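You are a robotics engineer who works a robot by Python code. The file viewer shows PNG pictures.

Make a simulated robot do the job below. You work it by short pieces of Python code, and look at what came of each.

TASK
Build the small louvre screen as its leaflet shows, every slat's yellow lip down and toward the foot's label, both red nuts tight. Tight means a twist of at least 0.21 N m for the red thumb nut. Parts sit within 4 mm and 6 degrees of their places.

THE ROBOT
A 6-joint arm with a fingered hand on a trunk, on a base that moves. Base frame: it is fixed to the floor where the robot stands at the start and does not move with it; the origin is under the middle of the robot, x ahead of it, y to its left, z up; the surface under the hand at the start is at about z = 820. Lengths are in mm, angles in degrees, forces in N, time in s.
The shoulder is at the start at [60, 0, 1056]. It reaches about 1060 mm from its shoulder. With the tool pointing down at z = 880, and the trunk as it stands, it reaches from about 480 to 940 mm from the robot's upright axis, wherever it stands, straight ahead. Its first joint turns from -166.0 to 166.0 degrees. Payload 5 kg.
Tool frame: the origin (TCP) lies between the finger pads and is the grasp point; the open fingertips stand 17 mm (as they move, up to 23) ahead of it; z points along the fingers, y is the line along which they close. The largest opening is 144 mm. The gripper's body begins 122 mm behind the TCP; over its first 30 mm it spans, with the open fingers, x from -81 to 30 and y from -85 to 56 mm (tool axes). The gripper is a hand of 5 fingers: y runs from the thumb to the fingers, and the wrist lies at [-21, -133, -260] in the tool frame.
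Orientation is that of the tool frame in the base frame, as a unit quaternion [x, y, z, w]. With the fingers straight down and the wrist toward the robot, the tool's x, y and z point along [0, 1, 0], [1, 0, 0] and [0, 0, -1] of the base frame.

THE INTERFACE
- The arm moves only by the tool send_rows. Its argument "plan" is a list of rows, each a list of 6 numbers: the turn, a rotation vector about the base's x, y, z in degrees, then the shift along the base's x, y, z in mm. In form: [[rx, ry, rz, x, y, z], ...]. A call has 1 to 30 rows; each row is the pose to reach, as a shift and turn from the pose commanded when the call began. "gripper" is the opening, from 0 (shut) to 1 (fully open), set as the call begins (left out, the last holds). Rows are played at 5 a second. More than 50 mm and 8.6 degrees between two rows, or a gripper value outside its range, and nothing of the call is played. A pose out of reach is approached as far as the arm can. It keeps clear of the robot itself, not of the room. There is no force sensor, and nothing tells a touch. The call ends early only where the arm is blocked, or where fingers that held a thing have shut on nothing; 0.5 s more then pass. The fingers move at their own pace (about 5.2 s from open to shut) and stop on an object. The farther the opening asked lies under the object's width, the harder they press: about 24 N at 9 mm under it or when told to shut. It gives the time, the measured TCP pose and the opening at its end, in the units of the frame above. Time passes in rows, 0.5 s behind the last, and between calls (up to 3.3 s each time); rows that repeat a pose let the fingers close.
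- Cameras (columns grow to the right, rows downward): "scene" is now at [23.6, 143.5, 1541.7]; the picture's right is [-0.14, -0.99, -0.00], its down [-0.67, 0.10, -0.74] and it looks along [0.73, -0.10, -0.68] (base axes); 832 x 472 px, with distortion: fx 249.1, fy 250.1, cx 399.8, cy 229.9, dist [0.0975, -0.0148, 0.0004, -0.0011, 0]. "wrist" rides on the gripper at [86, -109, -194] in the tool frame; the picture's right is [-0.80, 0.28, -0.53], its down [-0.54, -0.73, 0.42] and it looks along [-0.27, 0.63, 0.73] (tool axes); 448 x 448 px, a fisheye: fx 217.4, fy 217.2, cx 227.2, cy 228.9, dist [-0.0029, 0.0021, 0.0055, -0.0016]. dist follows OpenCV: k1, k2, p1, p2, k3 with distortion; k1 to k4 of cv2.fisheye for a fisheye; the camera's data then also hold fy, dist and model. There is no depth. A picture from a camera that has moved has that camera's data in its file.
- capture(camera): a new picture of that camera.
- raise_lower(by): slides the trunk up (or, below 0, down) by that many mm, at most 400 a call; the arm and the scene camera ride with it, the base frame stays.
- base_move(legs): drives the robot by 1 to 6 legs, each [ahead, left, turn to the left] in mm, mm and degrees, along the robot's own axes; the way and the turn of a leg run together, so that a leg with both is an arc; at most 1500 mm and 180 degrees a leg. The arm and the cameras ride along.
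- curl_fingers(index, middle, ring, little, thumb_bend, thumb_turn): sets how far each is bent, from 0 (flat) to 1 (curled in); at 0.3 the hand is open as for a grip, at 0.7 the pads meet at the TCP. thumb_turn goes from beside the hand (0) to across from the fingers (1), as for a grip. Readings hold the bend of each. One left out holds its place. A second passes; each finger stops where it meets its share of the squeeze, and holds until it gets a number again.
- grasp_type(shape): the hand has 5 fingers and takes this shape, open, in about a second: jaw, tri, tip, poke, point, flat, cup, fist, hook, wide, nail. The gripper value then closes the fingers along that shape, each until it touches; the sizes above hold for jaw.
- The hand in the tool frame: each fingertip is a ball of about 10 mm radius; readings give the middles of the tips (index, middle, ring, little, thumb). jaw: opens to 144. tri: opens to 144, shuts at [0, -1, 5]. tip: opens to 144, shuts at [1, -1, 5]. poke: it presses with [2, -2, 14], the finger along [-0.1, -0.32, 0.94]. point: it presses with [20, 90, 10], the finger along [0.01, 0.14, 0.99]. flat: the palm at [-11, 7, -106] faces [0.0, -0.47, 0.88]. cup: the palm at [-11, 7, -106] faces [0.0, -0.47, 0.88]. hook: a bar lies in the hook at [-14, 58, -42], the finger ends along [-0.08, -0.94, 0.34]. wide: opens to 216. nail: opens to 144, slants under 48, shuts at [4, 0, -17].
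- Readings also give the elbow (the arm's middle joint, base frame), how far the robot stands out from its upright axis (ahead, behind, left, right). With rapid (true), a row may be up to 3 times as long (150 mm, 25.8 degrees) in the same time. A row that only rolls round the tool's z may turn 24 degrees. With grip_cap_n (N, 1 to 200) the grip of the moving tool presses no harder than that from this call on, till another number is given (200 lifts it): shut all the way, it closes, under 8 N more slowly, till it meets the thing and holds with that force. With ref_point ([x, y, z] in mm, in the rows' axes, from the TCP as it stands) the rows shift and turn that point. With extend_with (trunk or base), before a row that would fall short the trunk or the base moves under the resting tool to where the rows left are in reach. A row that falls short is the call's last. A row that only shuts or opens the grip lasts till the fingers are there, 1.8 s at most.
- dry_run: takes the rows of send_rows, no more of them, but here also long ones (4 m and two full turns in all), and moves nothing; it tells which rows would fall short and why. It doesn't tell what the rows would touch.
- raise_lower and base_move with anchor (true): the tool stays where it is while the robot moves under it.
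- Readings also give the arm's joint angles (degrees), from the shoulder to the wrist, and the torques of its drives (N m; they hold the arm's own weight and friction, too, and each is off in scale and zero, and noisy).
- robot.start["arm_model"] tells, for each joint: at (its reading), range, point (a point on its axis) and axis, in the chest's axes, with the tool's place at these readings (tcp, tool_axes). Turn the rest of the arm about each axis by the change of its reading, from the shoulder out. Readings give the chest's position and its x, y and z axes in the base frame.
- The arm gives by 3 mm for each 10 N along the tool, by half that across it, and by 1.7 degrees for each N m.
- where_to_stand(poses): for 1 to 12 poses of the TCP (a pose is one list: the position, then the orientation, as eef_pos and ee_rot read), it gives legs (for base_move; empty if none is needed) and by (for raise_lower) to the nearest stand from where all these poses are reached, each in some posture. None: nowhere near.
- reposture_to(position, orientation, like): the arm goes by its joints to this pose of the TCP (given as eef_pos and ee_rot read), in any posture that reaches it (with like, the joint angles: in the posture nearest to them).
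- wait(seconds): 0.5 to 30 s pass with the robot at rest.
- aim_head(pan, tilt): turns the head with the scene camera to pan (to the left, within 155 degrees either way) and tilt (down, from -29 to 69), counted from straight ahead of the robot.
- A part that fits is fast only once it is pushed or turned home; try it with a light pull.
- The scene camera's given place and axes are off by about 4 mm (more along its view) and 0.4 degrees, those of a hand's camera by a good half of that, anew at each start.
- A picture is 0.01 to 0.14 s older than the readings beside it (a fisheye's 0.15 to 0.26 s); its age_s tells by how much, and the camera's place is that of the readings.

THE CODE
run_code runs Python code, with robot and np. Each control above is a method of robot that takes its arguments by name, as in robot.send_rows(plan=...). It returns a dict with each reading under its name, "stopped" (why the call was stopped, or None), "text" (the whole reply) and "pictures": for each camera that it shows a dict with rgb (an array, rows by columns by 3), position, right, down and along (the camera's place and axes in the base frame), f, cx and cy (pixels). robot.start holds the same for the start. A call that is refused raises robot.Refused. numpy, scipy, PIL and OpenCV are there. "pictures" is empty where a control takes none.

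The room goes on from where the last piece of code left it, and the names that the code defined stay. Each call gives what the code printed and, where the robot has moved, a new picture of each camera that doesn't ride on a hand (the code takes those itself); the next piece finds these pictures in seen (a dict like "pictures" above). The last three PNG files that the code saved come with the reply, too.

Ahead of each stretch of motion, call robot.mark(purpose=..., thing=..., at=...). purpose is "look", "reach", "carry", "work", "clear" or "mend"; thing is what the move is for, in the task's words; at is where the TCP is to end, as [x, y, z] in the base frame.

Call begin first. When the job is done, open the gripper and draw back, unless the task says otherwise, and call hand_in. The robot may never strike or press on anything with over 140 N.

Request:
begin()

```text
The code runs in /workdir/runs/start0.
time_s: 0.0
eef_pos: [416.3, -300.9, 1072.3]
ee_rot: [0.707, 0.707, 0.0, 0.0]
width: 143.6
shape: jaw
bend: [0.3, 0.3, 0.3, 0.3, 0.3, 0.97]
fingertips: [[8.5, 80.7, 4.5], [-16.0, 81.8, 6.8], [-39.3, 83.0, -0.2], [-60.9, 80.0, -25.7], [-0.5, -83.1, 2.8]]
joint angles: [55.3, -8.5, 0.0, 114.9, 18.4, 66.0, -89.3]
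joint torques: [0.36, -17.14, -0.25, -14.56, 2.09, 0.33, 0.16]
elbow: [54.3, 13.3, 1411.2]
trunk travel left (down, up): [-465.0, 125.0]
robot x, y, heading: [-3.2, 3.0, -0.1]
stands out: [524.0, 319.0, 319.0, 389.0]
chest position: [0.6, -0.6, 1056.5]
chest axes: [[1.0, 0.0, -0.0002], [0.0, 1.0, 0.0003], [0.0002, -0.0003, 1.0]]
head pan, tilt: [-8.1, 42.6]
at 0 s; pictures: scene
```

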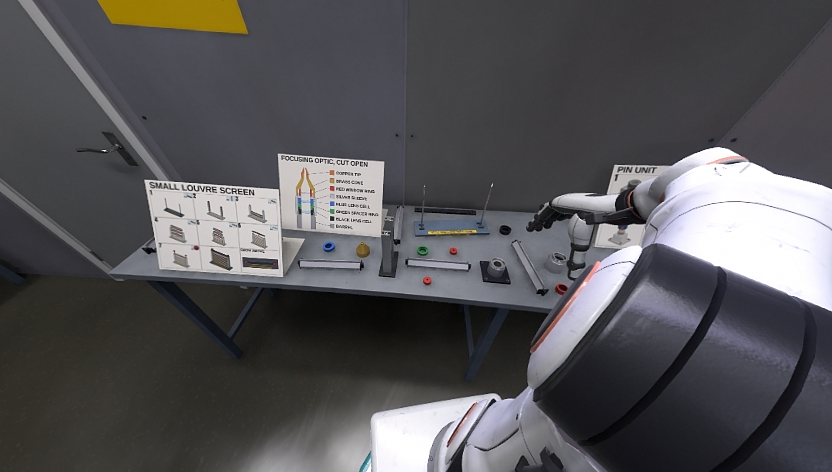

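```python
import numpy as np, cv2
from PIL import Image
print(robot.start.keys())
print(robot.start['text'])
print(robot.start['arm_model'])
s=robot.capture(camera='scene'); 
p=s['pictures']['scene']; print({k:v for k,v in p.items() if k!='rgb'})
im=Image.fromarray(p['rgb']); 
im.crop((130,160,330,290)).resize((1400,910),Image.LANCZOS).save('a.png')
im.crop((280,160,640,320)).resize((1800,800),Image.LANCZOS).save('b.png')
w=robot.capture(camera='wrist')['pictures']['wrist']; print({k:v for k,v in w.items() if k!='rgb'})
Image.fromarray(w['rgb']).resize((896,896),Image.LANCZOS).save('c.png')
```

```text
dict_keys(['stopped', 'text', 'time_s', 'eef_pos', 'ee_rot', 'width', 'shape', 'bend', 'fingertips', 'joint angles', 'joint torques', 'elbow', 'trunk travel left (down, up)', 'robot x, y, heading', 'stands out', 'chest position', 'chest axes', 'head pan, tilt', 'pictures', 'arm_model'])
time_s: 0.0
eef_pos: [416.3, -300.9, 1072.3]
ee_rot: [0.707, 0.707, 0.0, 0.0]
width: 143.6
shape: jaw
bend: [0.3, 0.3, 0.3, 0.3, 0.3, 0.97]
fingertips: [[8.5, 80.7, 4.5], [-16.0, 81.8, 6.8], [-39.3, 83.0, -0.2], [-60.9, 80.0, -25.7], [-0.5, -83.1, 2.8]]
joint angles: [55.3, -8.5, 0.0, 114.9, 18.4, 66.0, -89.3]
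joint torques: [0.36, -17.14, -0.25, -14.56, 2.09, 0.33, 0.16]
elbow: [54.3, 13.3, 1411.2]
trunk travel left (down, up): [-465.0, 125.0]
robot x, y, heading: [-3.2, 3.0, -0.1]
stands out: [524.0, 319.0, 319.0, 389.0]
chest position: [0.6, -0.6, 1056.5]
chest axes: [[1.0, 0.0, -0.0002], [0.0, 1.0, 0.0003], [0.0002, -0.0003, 1.0]]
head pan, tilt: [-8.1, 42.6]
{'at': [55.27, -8.52, 0.0, 114.95, 18.45, 66.02, -89.32], 'range': [[-164.0, 164.0], [-84.0, 118.0], [0.0, 0.0], [2.0, 147.0], [-164.0, 164.0], [-164.0, 164.0], [-172.0, 172.0]], 'point': [[59.8, 0.3, -171.4], [59.8, 0.3, 0.3], [50.8, 13.2, 105.2], [51.9, 11.6, 355.9], [129.9, -101.0, 356.3], [282.4, -320.9, 277.5], [324.5, -320.9, 221.6]], 'axis': [[0.0002, -0.0003, -1.0], [0.8219, 0.5697, 0.0], [0.0, 0.0, 0.0], [0.8219, 0.5697, 0.0], [0.5465, -0.7884, -0.2825], [0.9925, 0.01, 0.1216], [0.6018, -0.0005, -0.7987]], 'slides': [False, False, False, False, False, False, False], 'tcp': [415.7, -299.7, 17.3], 'tool_axes': [[0.0003, 1.0, -0.0004], [1.0, -0.0003, 0.0], [0.0, -0.0004, -1.0]]}
{'position': array([  23.6,  143.5, 1541.7]), 'right': array([-1.407e-01, -9.900e-01, -2.000e-04]), 'down': array([-0.67  ,  0.0954, -0.7362]), 'along': array([ 0.7289, -0.1034, -0.6768]), 'f': 249.1, 'cx': 399.8, 'cy': 229.9, 'fy': 250.1, 'dist': array([ 0.0975, -0.0148,  0.0004, -0.0011,  0.    ]), 'model': 'radial', 'age_s': 0.034}
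{'position': array([ 306.4, -213.3, 1266.2]), 'right': array([ 0.2844, -0.796 ,  0.5344]), 'down': array([-0.7252, -0.5431, -0.4231]), 'along': array([ 0.627 , -0.2672, -0.7317]), 'f': 217.4, 'cx': 227.2, 'cy': 228.9, 'fy': 217.2, 'dist': array([-0.0029,  0.0021,  0.0055, -0.0016]), 'model': 'fisheye', 'age_s': 0.164}
at 0 s; pictures: a.png, b.png, c.png
```

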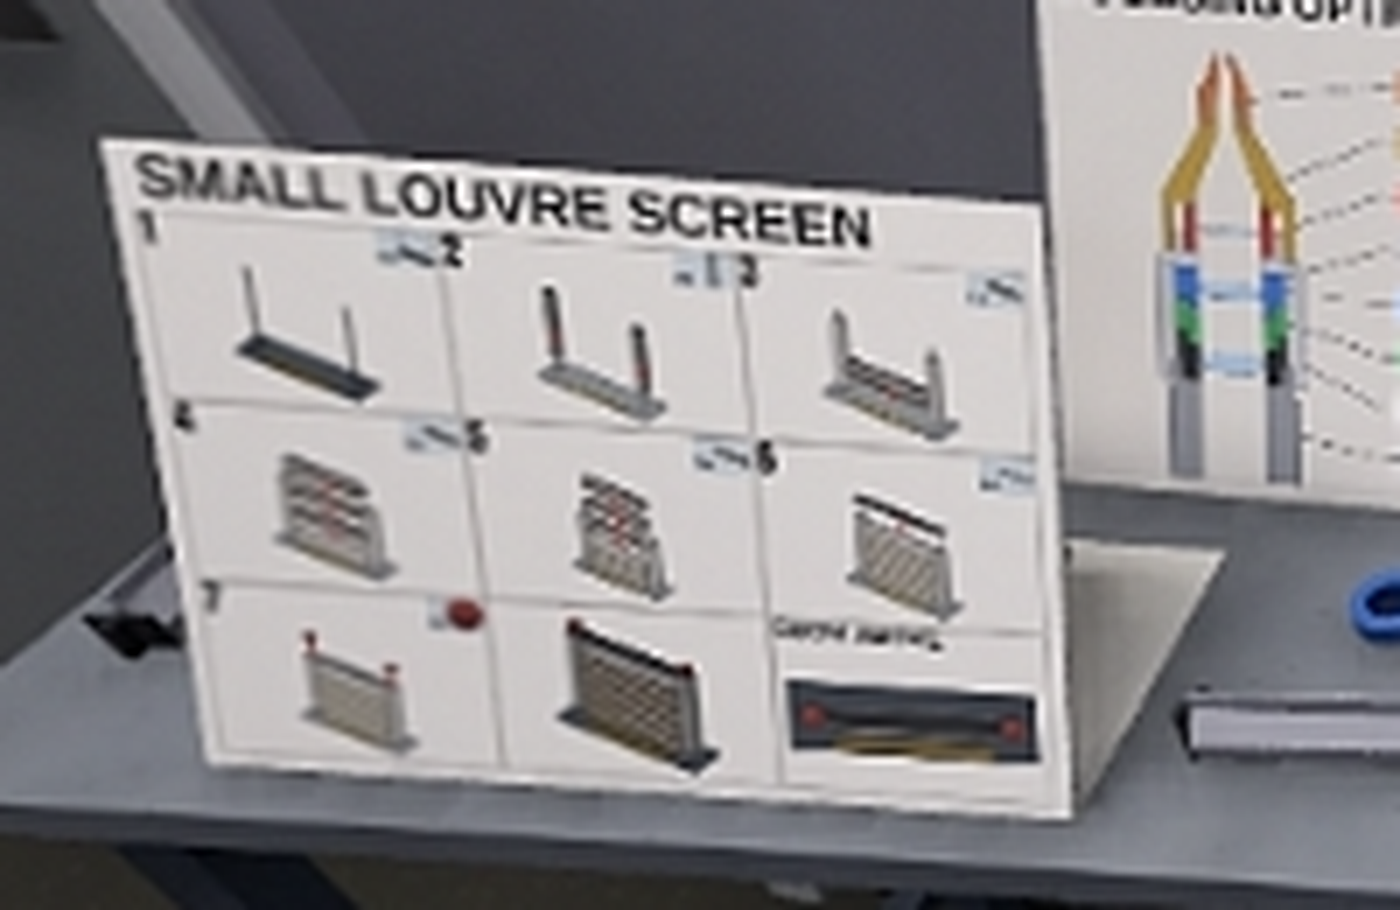

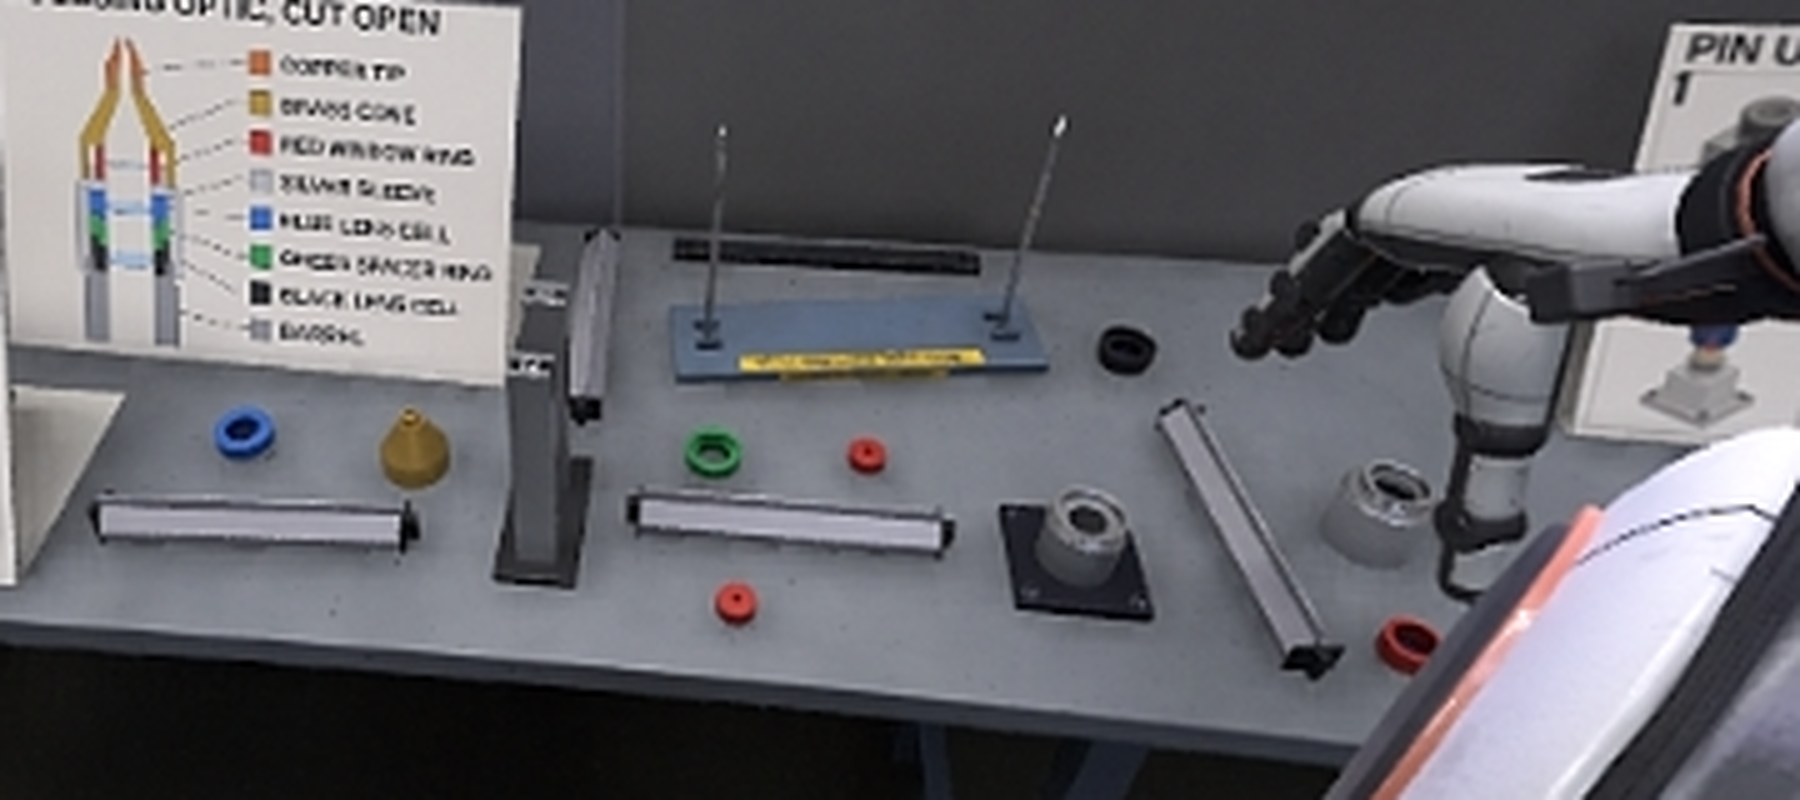

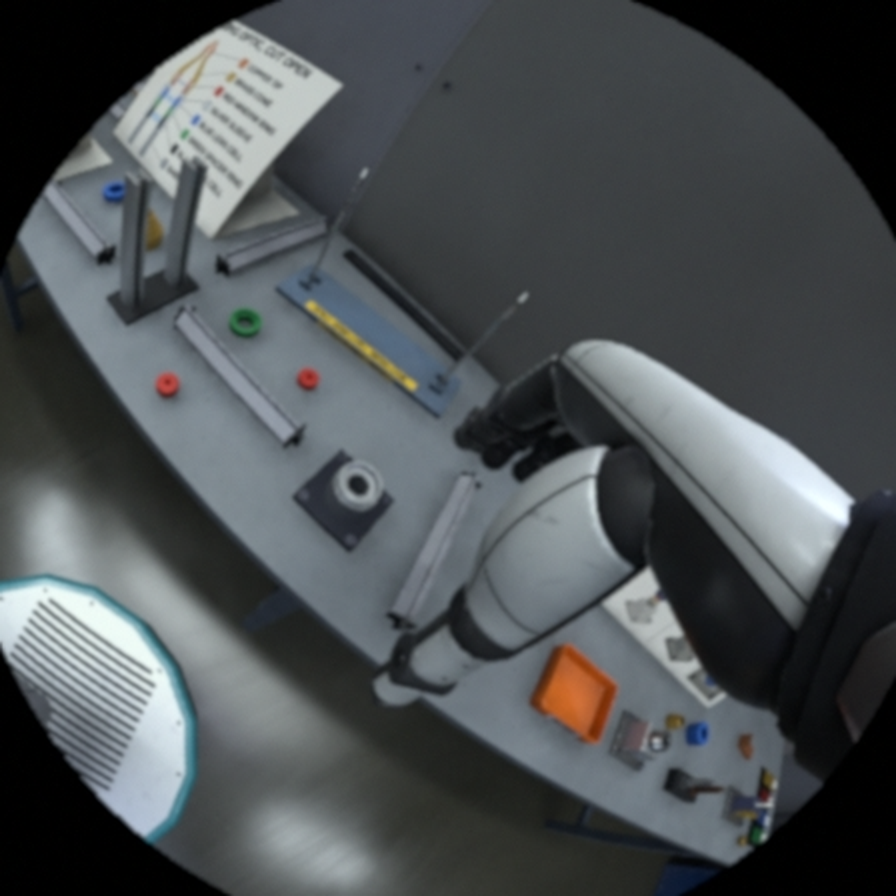

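```python
from scipy.spatial.transform import Rotation as Rot
from PIL import ImageDraw
def Kof(p): return np.array([[p['f'],0,p['cx']],[0,p.get('fy',p['f']),p['cy']],[0,0,1.]])
def Rof(p): 
    M=np.array([p['right'],p['down'],p['along']],float); U,S,Vt=np.linalg.svd(M); return U@Vt
def proj(p,P):
    P=np.atleast_2d(np.array(P,float)); c=(P-p['position'])@Rof(p).T
    d=p['dist']
    if p['model']=='fisheye':
        r=np.hypot(c[:,0],c[:,1])+1e-12; th=np.arctan2(r,c[:,2]); td=th*(1+d[0]*th**2+d[1]*th**4+d[2]*th**6+d[3]*th**8)
        x=td*c[:,0]/r; y=td*c[:,1]/r
        bad=th>1.5
    else:
        z=np.maximum(c[:,2],1e-6); a=c[:,0]/z; b=c[:,1]/z; r2=a*a+b*b
        k=1+d[0]*r2+d[1]*r2**2+d[4]*r2**3
        x=a*k+2*d[2]*a*b+d[3]*(r2+2*a*a); y=b*k+d[2]*(r2+2*b*b)+2*d[3]*a*b
        bad=(r2>4.5)|(c[:,2]<=0)
    uv=np.stack([p['f']*x+p['cx'],p['fy']*y+p['cy']],1); uv[bad]=-1e4
    return uv
def ray(p,uv):
    uv=np.array(uv,float).reshape(-1,1,2)
    if p['model']=='fisheye':
        x=(uv[:,0,0]-p['cx'])/p['f']; y=(uv[:,0,1]-p['cy'])/p['fy']; td=np.hypot(x,y)+1e-12; th=td.copy(); d=p['dist']
        for _ in range(20): th=td/(1+d[0]*th**2+d[1]*th**4+d[2]*th**6+d[3]*th**8)
        c=np.stack([np.sin(th)*x/td,np.sin(th)*y/td,np.cos(th)],1)
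    else:
        n=cv2.undistortPointsIter(uv,Kof(p),np.array(p['dist']),None,None,(cv2.TERM_CRITERIA_COUNT|cv2.TERM_CRITERIA_EPS,100,1e-9)).reshape(-1,2) if hasattr(cv2,'undistortPointsIter') else cv2.undistortPoints(uv,Kof(p),np.array(p['dist'])).reshape(-1,2)
        c=np.c_[n,np.ones(len(n))]; c/=np.linalg.norm(c,axis=1)[:,None]
    return c@Rof(p)
def onz(p,uv,z=820):
    r=ray(p,uv); t=(z-p['position'][2])/r[:,2]; return p['position']+r*t[:,None]
def plane_view(p,O,U,V,nu,nv,interp=cv2.INTER_CUBIC):
    # pixel (i,j) -> O + i*U + j*V
    ii,jj=np.meshgrid(np.arange(nu),np.arange(nv)); P=np.array(O,float)+ii.reshape(-1,1)*np.array(U,float)+jj.reshape(-1,1)*np.array(V,float)
    uv=proj(p,P).astype(np.float32).reshape(nv,nu,2)
    return cv2.remap(p['rgb'],uv[...,0],uv[...,1],interp)
def top(p,x0,x1,y0,y1,z=820,s=1.0,grid=100):
    im=Image.fromarray(plane_view(p,[x1,y1,z],[0,-1/s,0],[-1/s,0,0],int((y1-y0)*s),int((x1-x0)*s)))
    d=ImageDraw.Draw(im)
    if grid:
        for x in range(int(np.ceil(x0/grid)*grid),int(x1)+1,grid):
            d.text((2,(x1-x)*s),str(x),fill=(255,255,0))
            for y in range(int(np.ceil(y0/grid)*grid),int(y1)+1,grid):
                u,v=(y1-y)*s,(x1-x)*s; d.line([u-3,v,u+3,v],fill=(0,255,255)); d.line([u,v-3,u,v+3],fill=(0,255,255))
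        for y in range(int(np.ceil(y0/grid)*grid),int(y1)+1,grid): d.text(((y1-y)*s,2),str(y),fill=(255,255,0))
    return im
def crop(p,box,k=5,ticks=10):
    x0,y0,x1,y1=box
    im=Image.fromarray(p['rgb']).crop(box).resize(((x1-x0)*k,(y1-y0)*k),Image.BICUBIC); d=ImageDraw.Draw(im)
    if ticks:
        for x in range((x0//ticks+1)*ticks,x1,ticks): d.line([(x-x0+.5)*k,0,(x-x0+.5)*k,5],fill=(255,255,0)); d.text(((x-x0+.5)*k-8,6),str(x),fill=(255,255,0))
        for y in range((y0//ticks+1)*ticks,y1,ticks): d.line([0,(y-y0+.5)*k,5,(y-y0+.5)*k],fill=(255,255,0)); d.text((6,(y-y0+.5)*k-5),str(y),fill=(255,255,0))
    return im
def tri(obs):
    A=np.zeros((3,3)); b=np.zeros(3)
    for p,uv in obs:
        r=ray(p,uv)[0]; M=np.eye(3)-np.outer(r,r); A+=M; b+=M@p['position']
    P=np.linalg.solve(A,b); return P,[np.round(proj(p,P)[0]-uv,2) for p,uv in obs]
np.set_printoptions(precision=2,suppress=True,linewidth=150)
S0=p; W0=w
top(S0,350,1000,-900,1100,s=0.9).save('a.png'); top(W0,350,1000,-1300,700,s=0.9).save('b.png')
```

```text
at 0 s; pictures: a.png, b.png
```

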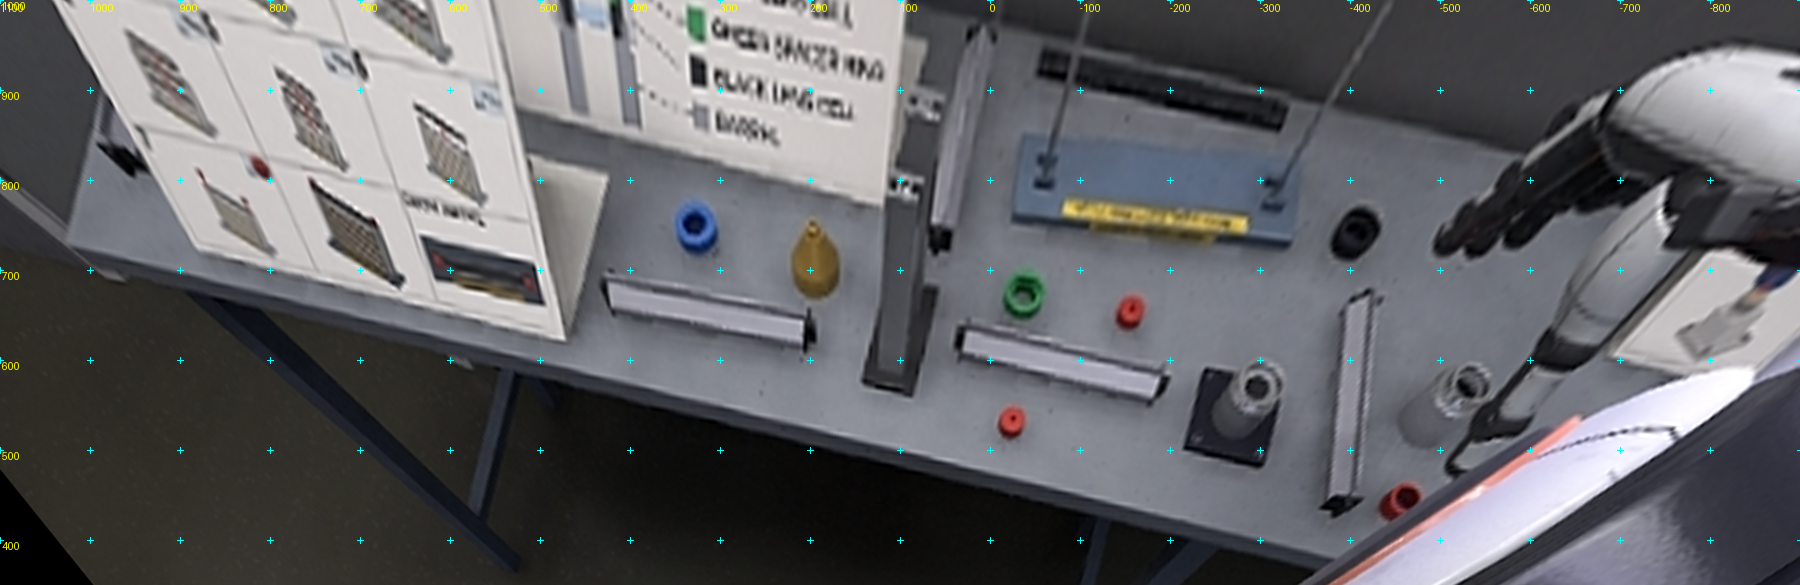

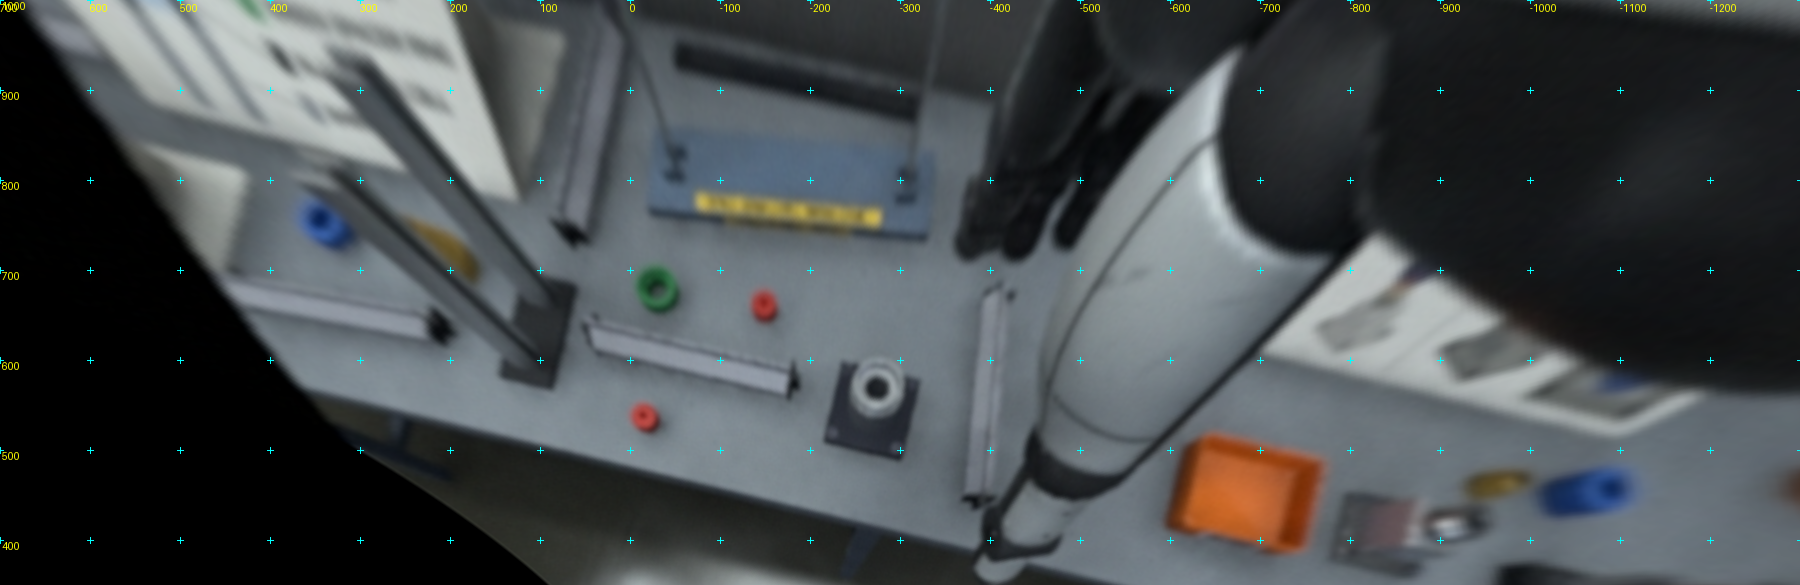

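```python
def cap(cam,n=6):
    ps=[robot.capture(camera=cam)['pictures'][cam] for _ in range(n)]
    p=dict(ps[-1]); st=np.array([q['rgb'] for q in ps],float); p['rgb']=np.clip(st.mean(0)+.5,0,255).astype(np.uint8); p['sd']=st.std(0).mean()
    return p
S0=cap('scene'); W0=cap('wrist'); print(S0['sd'],W0['sd'])
crop(S0,(365,175,515,295),10).save('a.png'); crop(W0,(0,0,280,260),5).save('b.png')
print(robot.capture(camera='scene')['text'])
```

```text
0.6543906050418381 3.8767409988690353
taken
at 0 s; pictures: a.png, b.png
```

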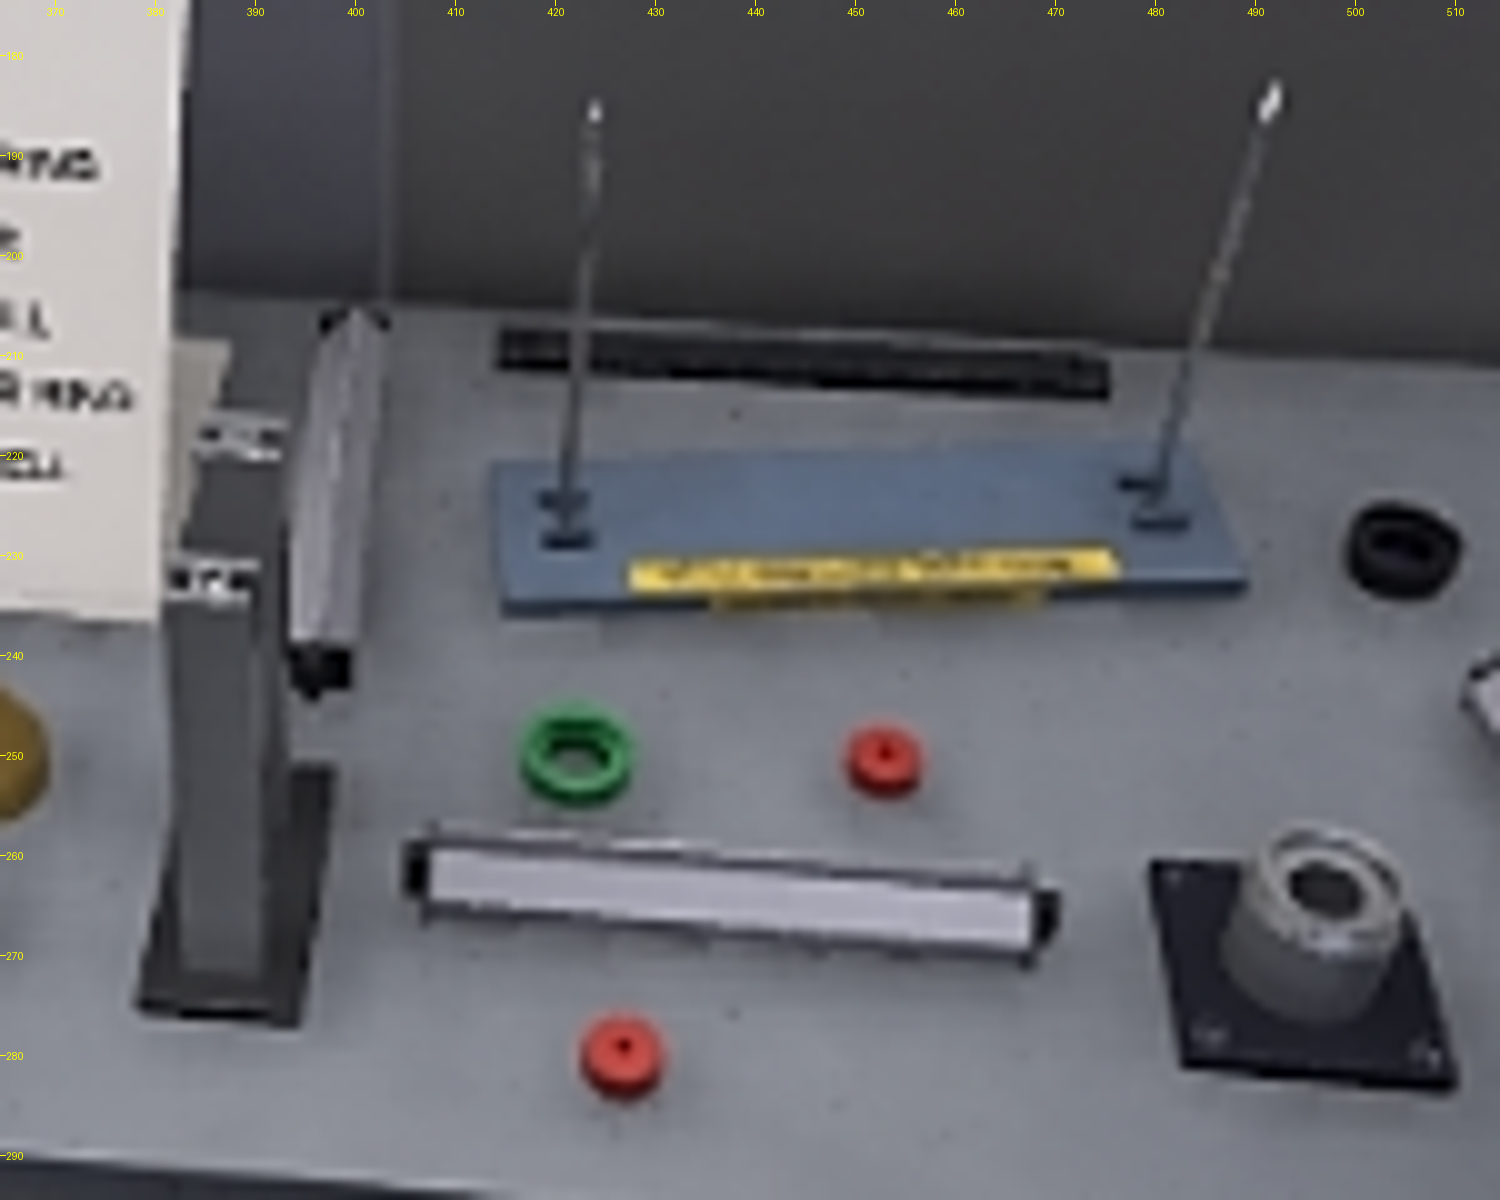

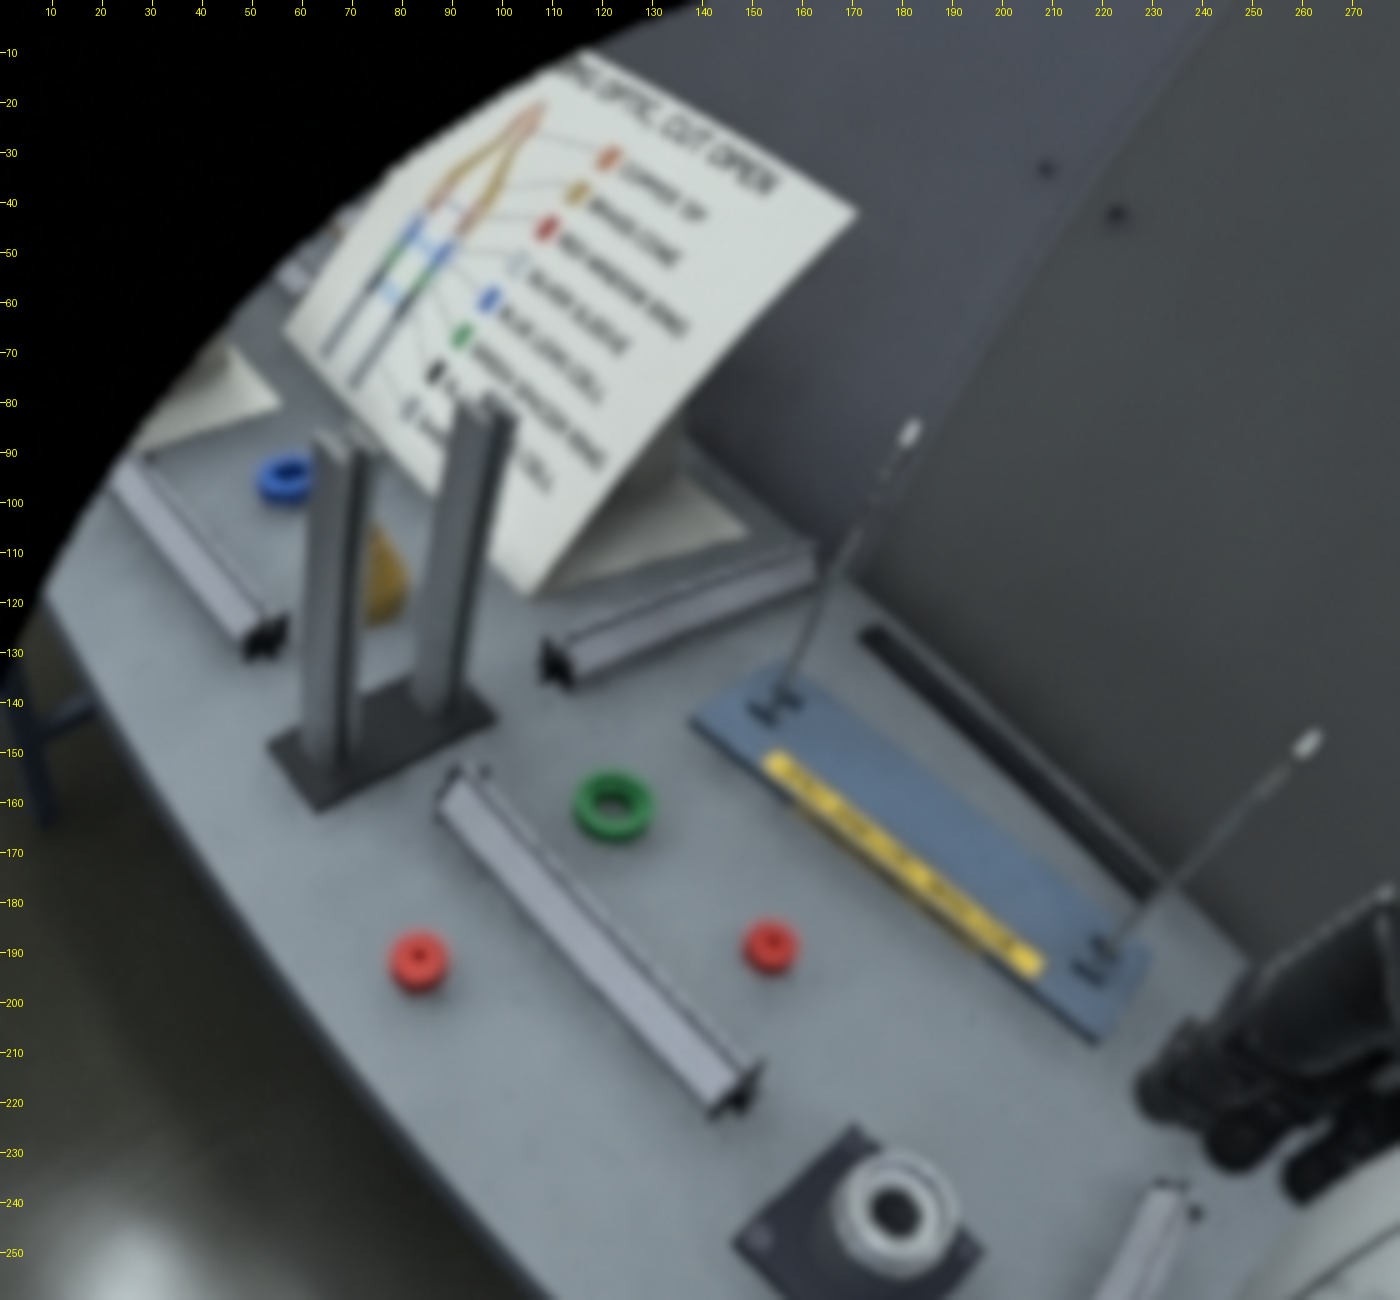

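```python
for n,a,b in [('rodL tip',(424,184.5),(182,83.5)),('rodR tip',(492,183),(262.5,146.3)),('upN top',(385.5,232.5),(68,89)),('upF top',(388.5,218.3),(97,81.5)),
 ('nut1',(426.8,279),(83.4,190.6)),('nut2',(452.9,249.7),(154,187.8)),('leaf TR',(384,161.5),(171,42)),('leaf BR',(380.7,236.8),(105,119)),('foot FL',(414.5,234.6),(137.5,143)),('foot FR',(489.2,232.3),(219,207.5)),
 ('stand FR',(394.3,276.5),(63,162)),('stand FL',(378,275),(52.5,149)),('plate FL',(482.7,280.5),(146,248.5))]:
    print(n,*tri([(S0,a),(W0,b)]))
print(onz(S0,[(160,269),(283,276.5),(305,238)]))
```

```text
rodL tip [ 792.19  -55.53 1042.54] [array([ 0.02, -0.09]), array([-0.11,  0.08])]
rodR tip [ 759.59 -299.6  1046.02] [array([ 0.12, -0.24]), array([-0.35,  0.17])]
upN top [ 593.24  107.9  1008.49] [array([-0.01, -0.2 ]), array([-0.18,  0.26])]
upF top [ 662.44   90.95 1007.78] [array([ 0.  , -0.42]), array([-0.41,  0.5 ])]
nut1 [529.12 -21.51 834.04] [array([-0.26, -0.69]), array([-0.39,  1.04])]
nut2 [ 647.15 -150.54  836.73] [array([-0.17, -0.69]), array([-0.51,  0.96])]
leaf TR [ 909.76   78.29 1084.21] [array([ 0.13, -0.5 ]), array([-0.55,  0.38])]
leaf BR [767.22 117.78 826.19] [array([-0.04, -0.56]), array([-0.44,  0.62])]
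foot FL [758.56 -22.44 826.69] [array([-0.03, -0.33]), array([-0.27,  0.39])]
foot FR [ 716.09 -322.92  840.5 ] [array([-0.07, -0.48]), array([-0.4 ,  0.59])]
stand FR [566.23  86.95 819.01] [array([-0.18, -0.64]), array([-0.38,  0.85])]
stand FL [578.74 143.6  820.05] [array([-0.07, -0.29]), array([-0.17,  0.37])]
plate FL [ 508.73 -216.65  816.81] [array([-0.33, -0.48]), array([-0.15,  0.83])]
[[721.3  878.68 820.  ]
 [621.41 470.3  820.  ]
 [807.3  422.75 820.  ]]
at 0 s; pictures: none, as the robot has not moved
```

```python
from scipy.optimize import least_squares
AM=robot.start['arm_model']
Q0=np.array(AM['at']); AX=np.array(AM['axis']); PT=np.array(AM['point']); RNG=np.array(AM['range'])
JI=[0,1,3,4,5,6]
for j in JI: AX[j]/=np.linalg.norm(AX[j])
def rv(v): return Rot.from_rotvec(np.radians(np.array(v,float))).as_matrix()
def rvec(M): return np.degrees(Rot.from_matrix(M).as_rotvec())
def rod(a,t):
    K=np.array([[0,-a[2],a[1]],[a[2],0,-a[0]],[-a[1],a[0],0]]); return np.eye(3)+np.sin(t)*K+(1-np.cos(t))*K@K
TA=np.array(AM['tool_axes']).T; TA=Rot.from_matrix(TA).as_matrix()
def fk(q,full=False):
    R=np.eye(3); t=np.zeros(3); pts=[]; axs=[]
    for j in JI:
        pts.append(R@PT[j]+t); axs.append(R@AX[j])
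        Rj=rod(AX[j],np.radians(q[j]-Q0[j])); t=t+R@(PT[j]-Rj@PT[j]); R=R@Rj
    P=R@np.array(AM['tcp'])+t; M=R@TA
    return (P,M,np.array(pts),np.array(axs)) if full else (P,M)
def jac(q):
    P,M,pts,axs=fk(q,True); return P,M,np.vstack([np.cross(axs,P-pts).T,axs.T])
def ik(P,M,q,it=60):
    q=np.array(q,float)
    for _ in range(it):
        p,m,J=jac(q); e=np.r_[P-p,200*Rot.from_matrix(M@m.T).as_rotvec()]; J=J.copy(); J[3:]*=200
        if np.linalg.norm(e)<0.02: break
        dq=np.linalg.solve(J.T@J+4*np.eye(6),J.T@e); n=np.abs(dq).max()
        if n>0.3: dq*=0.3/n
        q[JI]+=np.degrees(dq); q=np.clip(q,RNG[:,0],RNG[:,1])
    return q,np.linalg.norm(e)
def ikall(P,M,n=30):
    rs=np.random.RandomState(0); out=[]
    for _ in range(n):
        q=RNG[:,0]+rs.rand(7)*(RNG[:,1]-RNG[:,0]); q[0]=-np.degrees(np.arctan2(P[1],P[0]-60)); q[1]=20; q[3]=90
        q,e=ik(P,M,q)
        if e<0.5 and not any(np.abs(q-o).max()<2 for o in out): out.append(q)
    return out
RD=np.array([[0,1,0],[1,0,0],[0,0,-1.]]).T
def headcam(pos,pan,tilt):
    a,b=np.radians([pan,tilt]); al=np.array([np.cos(a)*np.cos(b),np.sin(a)*np.cos(b),-np.sin(b)]); r=np.array([np.sin(a),-np.cos(a),0]); q=dict(S0); q.update(position=np.array(pos,float),along=al,right=r,down=np.cross(al,r)); return q
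E=onz(S0,[(109,271.5),(365,290),(545,307.5)]); print(E); d=E[0]-E[2]; print(np.degrees(np.arctan2(d[0],d[1])))
print('legs',onz(S0,[(238,357),(470,379)],0))
print('leaf top',onz(S0,[(144,179.5),(278.5,189)],1085))
LF=np.vstack([onz(S0,[(144,179.5),(278.5,189)],1085),onz(S0,[(283,276.5),(160,269)])])
for pan in (-15,-20,-25):
  for tilt in (25,35,45): print(pan,tilt,proj(headcam(S0['position'],pan,tilt),LF).round().tolist())
```

```text
[[ 735.42 1027.29  820.  ]
 [ 522.07  191.32  820.  ]
 [ 384.89 -365.06  820.  ]]
14.13084942359167
legs [[ 760.86  967.57    0.  ]
 [ 451.72 -302.35    0.  ]]
leaf top [[ 860.55  837.43 1085.  ]
 [ 761.04  430.77 1085.  ]]
-15 25 [[78.0, 284.0], [243.0, 279.0], [233.0, 388.0], [62.0, 401.0]]
-15 35 [[85.0, 235.0], [246.0, 233.0], [250.0, 328.0], [96.0, 337.0]]
-15 45 [[81.0, 186.0], [243.0, 187.0], [259.0, 279.0], [115.0, 284.0]]
-20 25 [[15.0, 305.0], [213.0, 288.0], [206.0, 406.0], [1.0, 438.0]]
-20 35 [[29.0, 254.0], [218.0, 241.0], [228.0, 342.0], [48.0, 366.0]]
-20 45 [[29.0, 204.0], [216.0, 196.0], [240.0, 290.0], [76.0, 309.0]]
-25 25 [[-62.0, 333.0], [179.0, 301.0], [176.0, 428.0], [-69.0, 483.0]]
-25 35 [[-39.0, 278.0], [187.0, 253.0], [203.0, 359.0], [-8.0, 403.0]]
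-25 45 [[-32.0, 227.0], [187.0, 206.0], [219.0, 304.0], [32.0, 339.0]]
at 0 s; pictures: none, as the robot has not moved
```

```python
robot.mark(purpose='look',thing='leaflet of the small louvre screen',at=[416,-301,1072])
r=robot.aim_head(pan=-19.5,tilt=24); print(r['text'])
S1=cap('scene'); print(S1['position'])
crop(S1,(0,275,230,450),7).save('a.png')
```

```text
time_s: 1.2
eef_pos: [416.3, -301.0, 1072.3]
ee_rot: [0.707, 0.707, 0.0, 0.0]
width: 143.6
shape: jaw
bend: [0.3, 0.3, 0.3, 0.3, 0.3, 0.97]
fingertips: [[8.5, 80.7, 4.5], [-16.0, 81.8, 6.8], [-39.3, 83.0, -0.2], [-60.9, 80.0, -25.7], [-0.5, -83.1, 2.8]]
joint angles: [55.3, -8.5, 0.0, 114.9, 18.4, 66.0, -89.3]
joint torques: [0.16, -17.12, 0.04, -14.81, 2.04, 0.31, 0.22]
elbow: [54.3, 13.3, 1411.2]
trunk travel left (down, up): [-465.0, 125.0]
robot x, y, heading: [-3.2, 3.0, -0.1]
stands out: [524.0, 319.0, 319.0, 389.0]
chest position: [0.5, -0.6, 1056.5]
chest axes: [[1.0, 0.0, -0.0002], [0.0, 1.0, 0.0003], [0.0002, -0.0003, 1.0]]
head pan, tilt: [-19.5, 24.1]
[  28.5  124.1 1570.5]
at 1 s; pictures: scene, a.png
```

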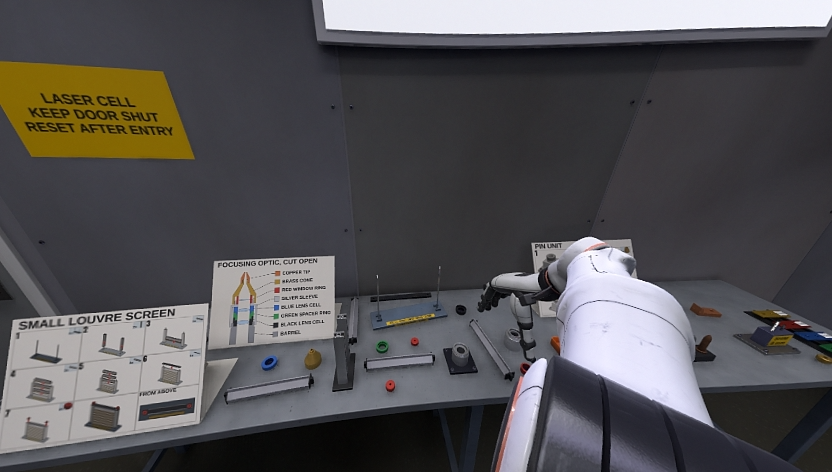

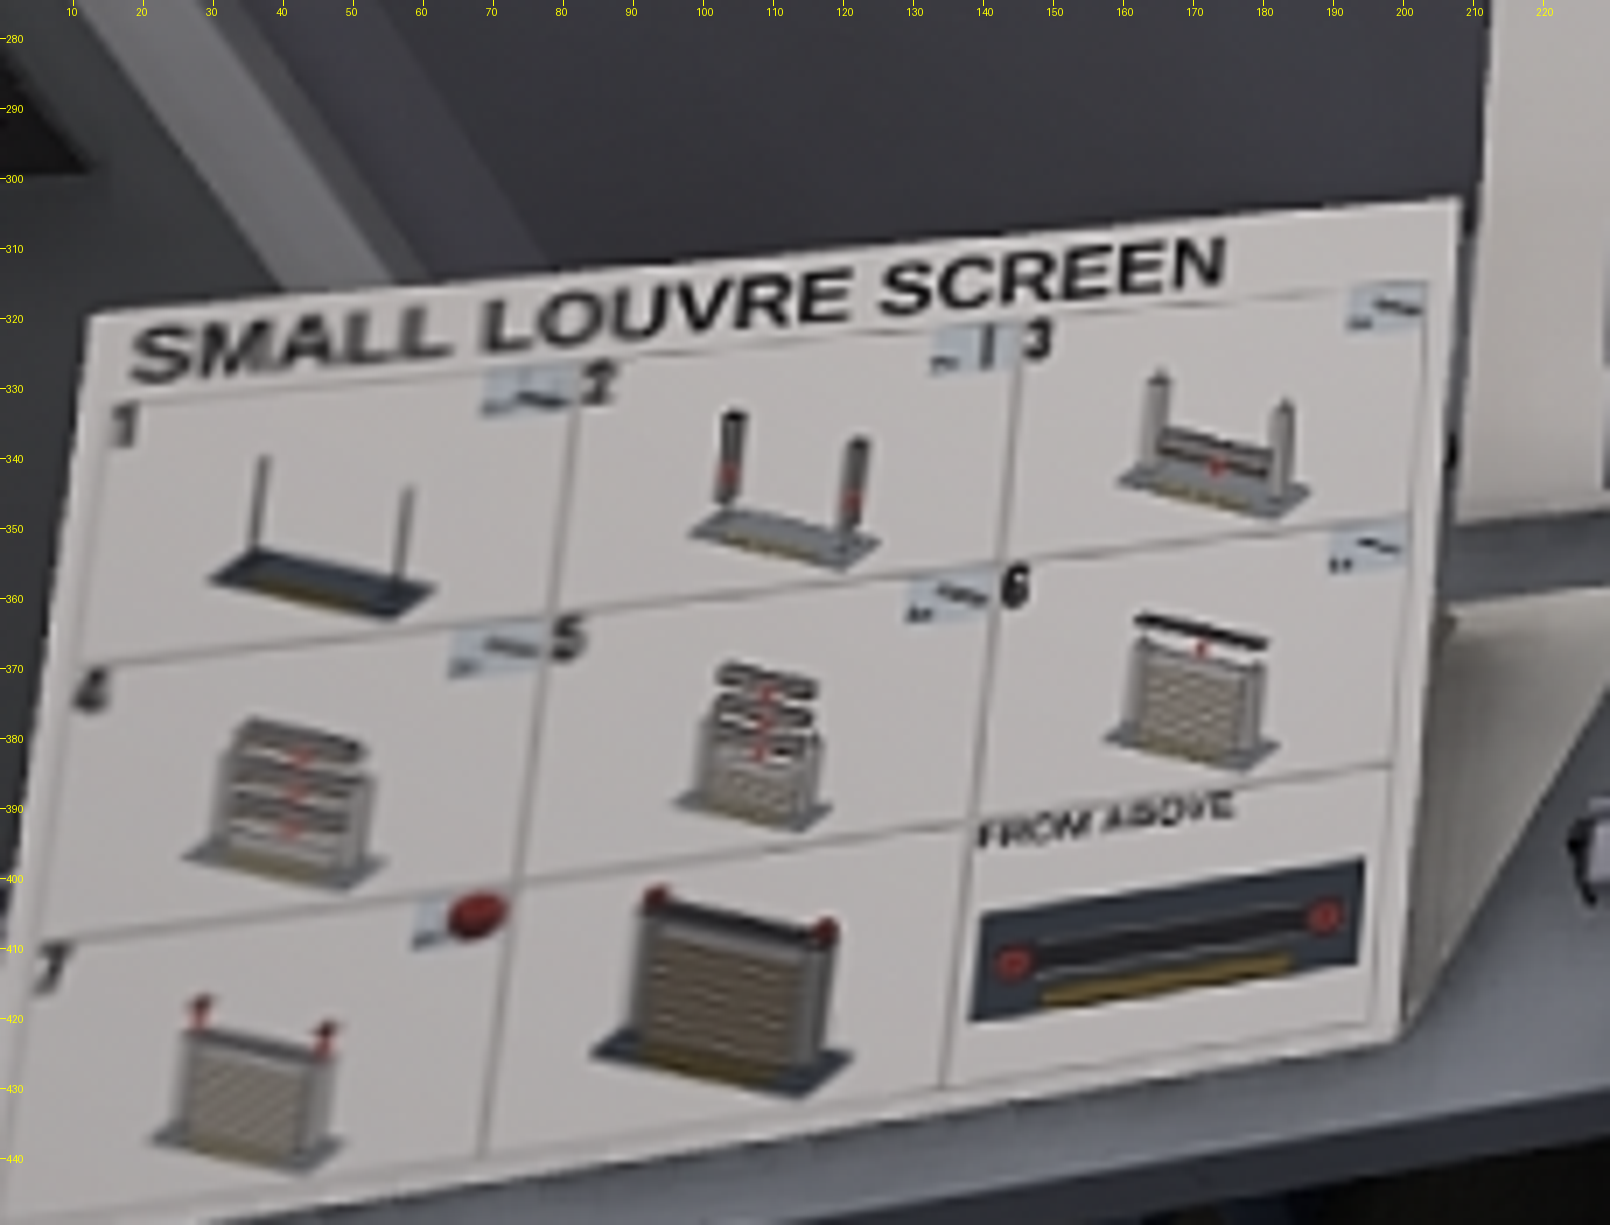

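```python
import pickle
CP=np.array([416.0,-300.3,1073.0]); CM=RD.copy(); LAST=r; LOG=[]
def Rz(a): return rv([0,0,a])
def ori(yaw,pitch=0,roll=0):
    # yaw about z; pitch>0: fingers lean away from the wrist; roll about the closing direction
    return Rz(yaw)@rv([roll,0,0])@rv([0,-pitch,0])@RD
def meas(r): return np.array(r['eef_pos'],float),Rot.from_quat(r['ee_rot']).as_matrix()
def path(wps,v=40,w=7,blend=30,ease=True):
    Ps=[CP]+[np.array(a,float) for a,b in wps]; Ms=[CM]
    for a,b in wps: Ms.append(Ms[-1] if b is None else b)
    T=[0]
    for i in range(1,len(Ps)): T.append(T[-1]+max(np.linalg.norm(Ps[i]-Ps[i-1])/v,np.linalg.norm(rvec(Ms[i]@Ms[i-1].T))/w,1e-3))
    T=np.array(T)
    def at(t):
        t=min(max(t,0),T[-1]); i=min(np.searchsorted(T,t,side='right'),len(T)-1); f=(t-T[i-1])/(T[i]-T[i-1])
        return Ps[i-1]+f*(Ps[i]-Ps[i-1]), rv(f*rvec(Ms[i]@Ms[i-1].T))@Ms[i-1]
    L=T[-1]
    if ease and L>1.5:
        n=int(np.ceil(L+1.1)); wt=np.ones(n); wt[0]=.5; wt[-1]=.4
    else: n=int(np.ceil(L-1e-6)); wt=np.ones(n)
    ts=np.cumsum(wt)/wt.sum()*L; out=[]
    for t in ts:
        b=min(blend/v,t,L-t); P,M=at(t)
        if b>1e-6: P=np.mean([at(t+s)[0] for s in np.linspace(-b,b,9)],0)
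        out.append((P,M))
    return out
def rows(ps): return [[float(x) for x in np.r_[rvec(M@CM.T),P-CP]] for P,M in ps]
def show(r):
    P,M=meas(r)
    print('t',r['time_s'],'stop',r['stopped'],'pos',P,'dP',P-CP,'dR',rvec(M@CM.T),'w',r['width'],'q',r['joint angles'],'tq',r['joint torques'],'chest',r['chest position'])
def play(ps,quiet=False,**kw):
    global CP,CM,LAST
    for i in range(0,len(ps),30):
        ch=ps[i:i+30]; r=robot.send_rows(plan=rows(ch),**kw); LAST=r; kw.pop('gripper',None)
        if r['stopped']:
            print('STOPPED',r['text']); CP,CM=meas(r); return r
        CP,CM=ch[-1][0].copy(),ch[-1][1].copy()
    LOG.append((CP.copy(),CM.copy(),{k:v for k,v in r.items() if k!='pictures'}))
    if not quiet: show(r)
    return r
def go(*wps,v=40,w=7,blend=30,ease=True,quiet=False,**kw): return play(path(wps,v,w,blend,ease),quiet,**kw)
def dry(*wps):
    ps=[];M=CM
    for a,b in wps:
        M=M if b is None else b; ps.append((np.array(a,float),M))
    print(robot.dry_run(plan=rows(ps))['text'])
PICS={'S0':S0,'W0':W0,'S1':S1}
for p in PICS.values(): p['CP']=CP.copy(); p['CM']=CM.copy(); p['r']={k:v for k,v in robot.start.items() if k!='pictures'}
def snap(name,cam,n=None):
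    p=cap(cam,n or (10 if cam=='wrist' else 3)); p['CP']=CP.copy(); p['CM']=CM.copy(); p['r']={k:v for k,v in LAST.items() if k!='pictures'}; PICS[name]=p; return p
dry(([530,-60,1078],ori(-8)),([593,108,1060],ori(-14)),([593,108,995],None),([593,108,1240],None),([792,-55,1240],ori(-8)),([792,-55,1005],None),([760,-300,1240],None),([760,-300,1005],None))
robot.mark(purpose='reach',thing='near upright',at=[593,108,998])
r=go(([535,-50,1078],ori(-8)),gripper=0.36); print(r['text'],r['pictures'].keys())
W1=snap('W1','wrist'); crop(W1,(0,0,448,448),3,20).save('a.png')
```

```text
would fall short: row 7 (row 7: the arm is stretched; short by 20.0 mm and 0.0 degrees; another posture of the arm reaches the last pose; with extend_with the robot looks for a place from which the rows are in reach)
fingertips at the last pose, as now bent (base frame): [[841.0, -302.0, 1000.0], [839.0, -327.0, 999.0], [837.0, -350.0, 1005.0], [831.0, -371.0, 1031.0], [678.0, -288.0, 1002.0]]
t 4.0 stop None pos [ 534.5  -49.4 1076.9] dP [-0.5  0.6 -1.1] dR [-0.01 -0.16 -0.03] w 52.9 q [8.8, -16.7, 0.0, 121.6, -10.6, 44.0, -12.7] tq [0.36, -14.93, 0.4, -15.69, 0.35, -1.81, 0.19] chest [0.2, -0.1, 1055.4]
time_s: 4.0
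eef_pos: [534.5, -49.4, 1076.9]
ee_rot: [0.755, 0.656, 0.001, 0.001]
width: 52.9
shape: jaw
bend: [0.56, 0.56, 0.56, 0.56, 0.55, 1.0]
fingertips: [[7.8, 36.6, 5.1], [-16.5, 36.1, 3.9], [-38.4, 37.5, 0.0], [-60.7, 39.8, -17.7], [0.1, -37.6, 3.9]]
joint angles: [8.8, -16.7, 0.0, 121.6, -10.6, 44.0, -12.7]
joint torques: [0.36, -14.93, 0.4, -15.69, 0.35, -1.81, 0.19]
elbow: [-2.9, 11.2, 1406.1]
joints allow a turn about the tool's z of: [160.0, -110.0]
trunk travel left (down, up): [-465.0, 125.0]
robot x, y, heading: [-3.2, 3.0, -0.1]
stands out: [621.0, 319.0, 319.0, 319.0]
chest position: [0.2, -0.1, 1055.4]
chest axes: [[1.0, 0.0001, -0.0003], [-0.0001, 1.0, -0.0003], [0.0003, 0.0003, 1.0]]
head pan, tilt: [-19.5, 24.1] dict_keys([])
at 4 s; pictures: scene, a.png
```

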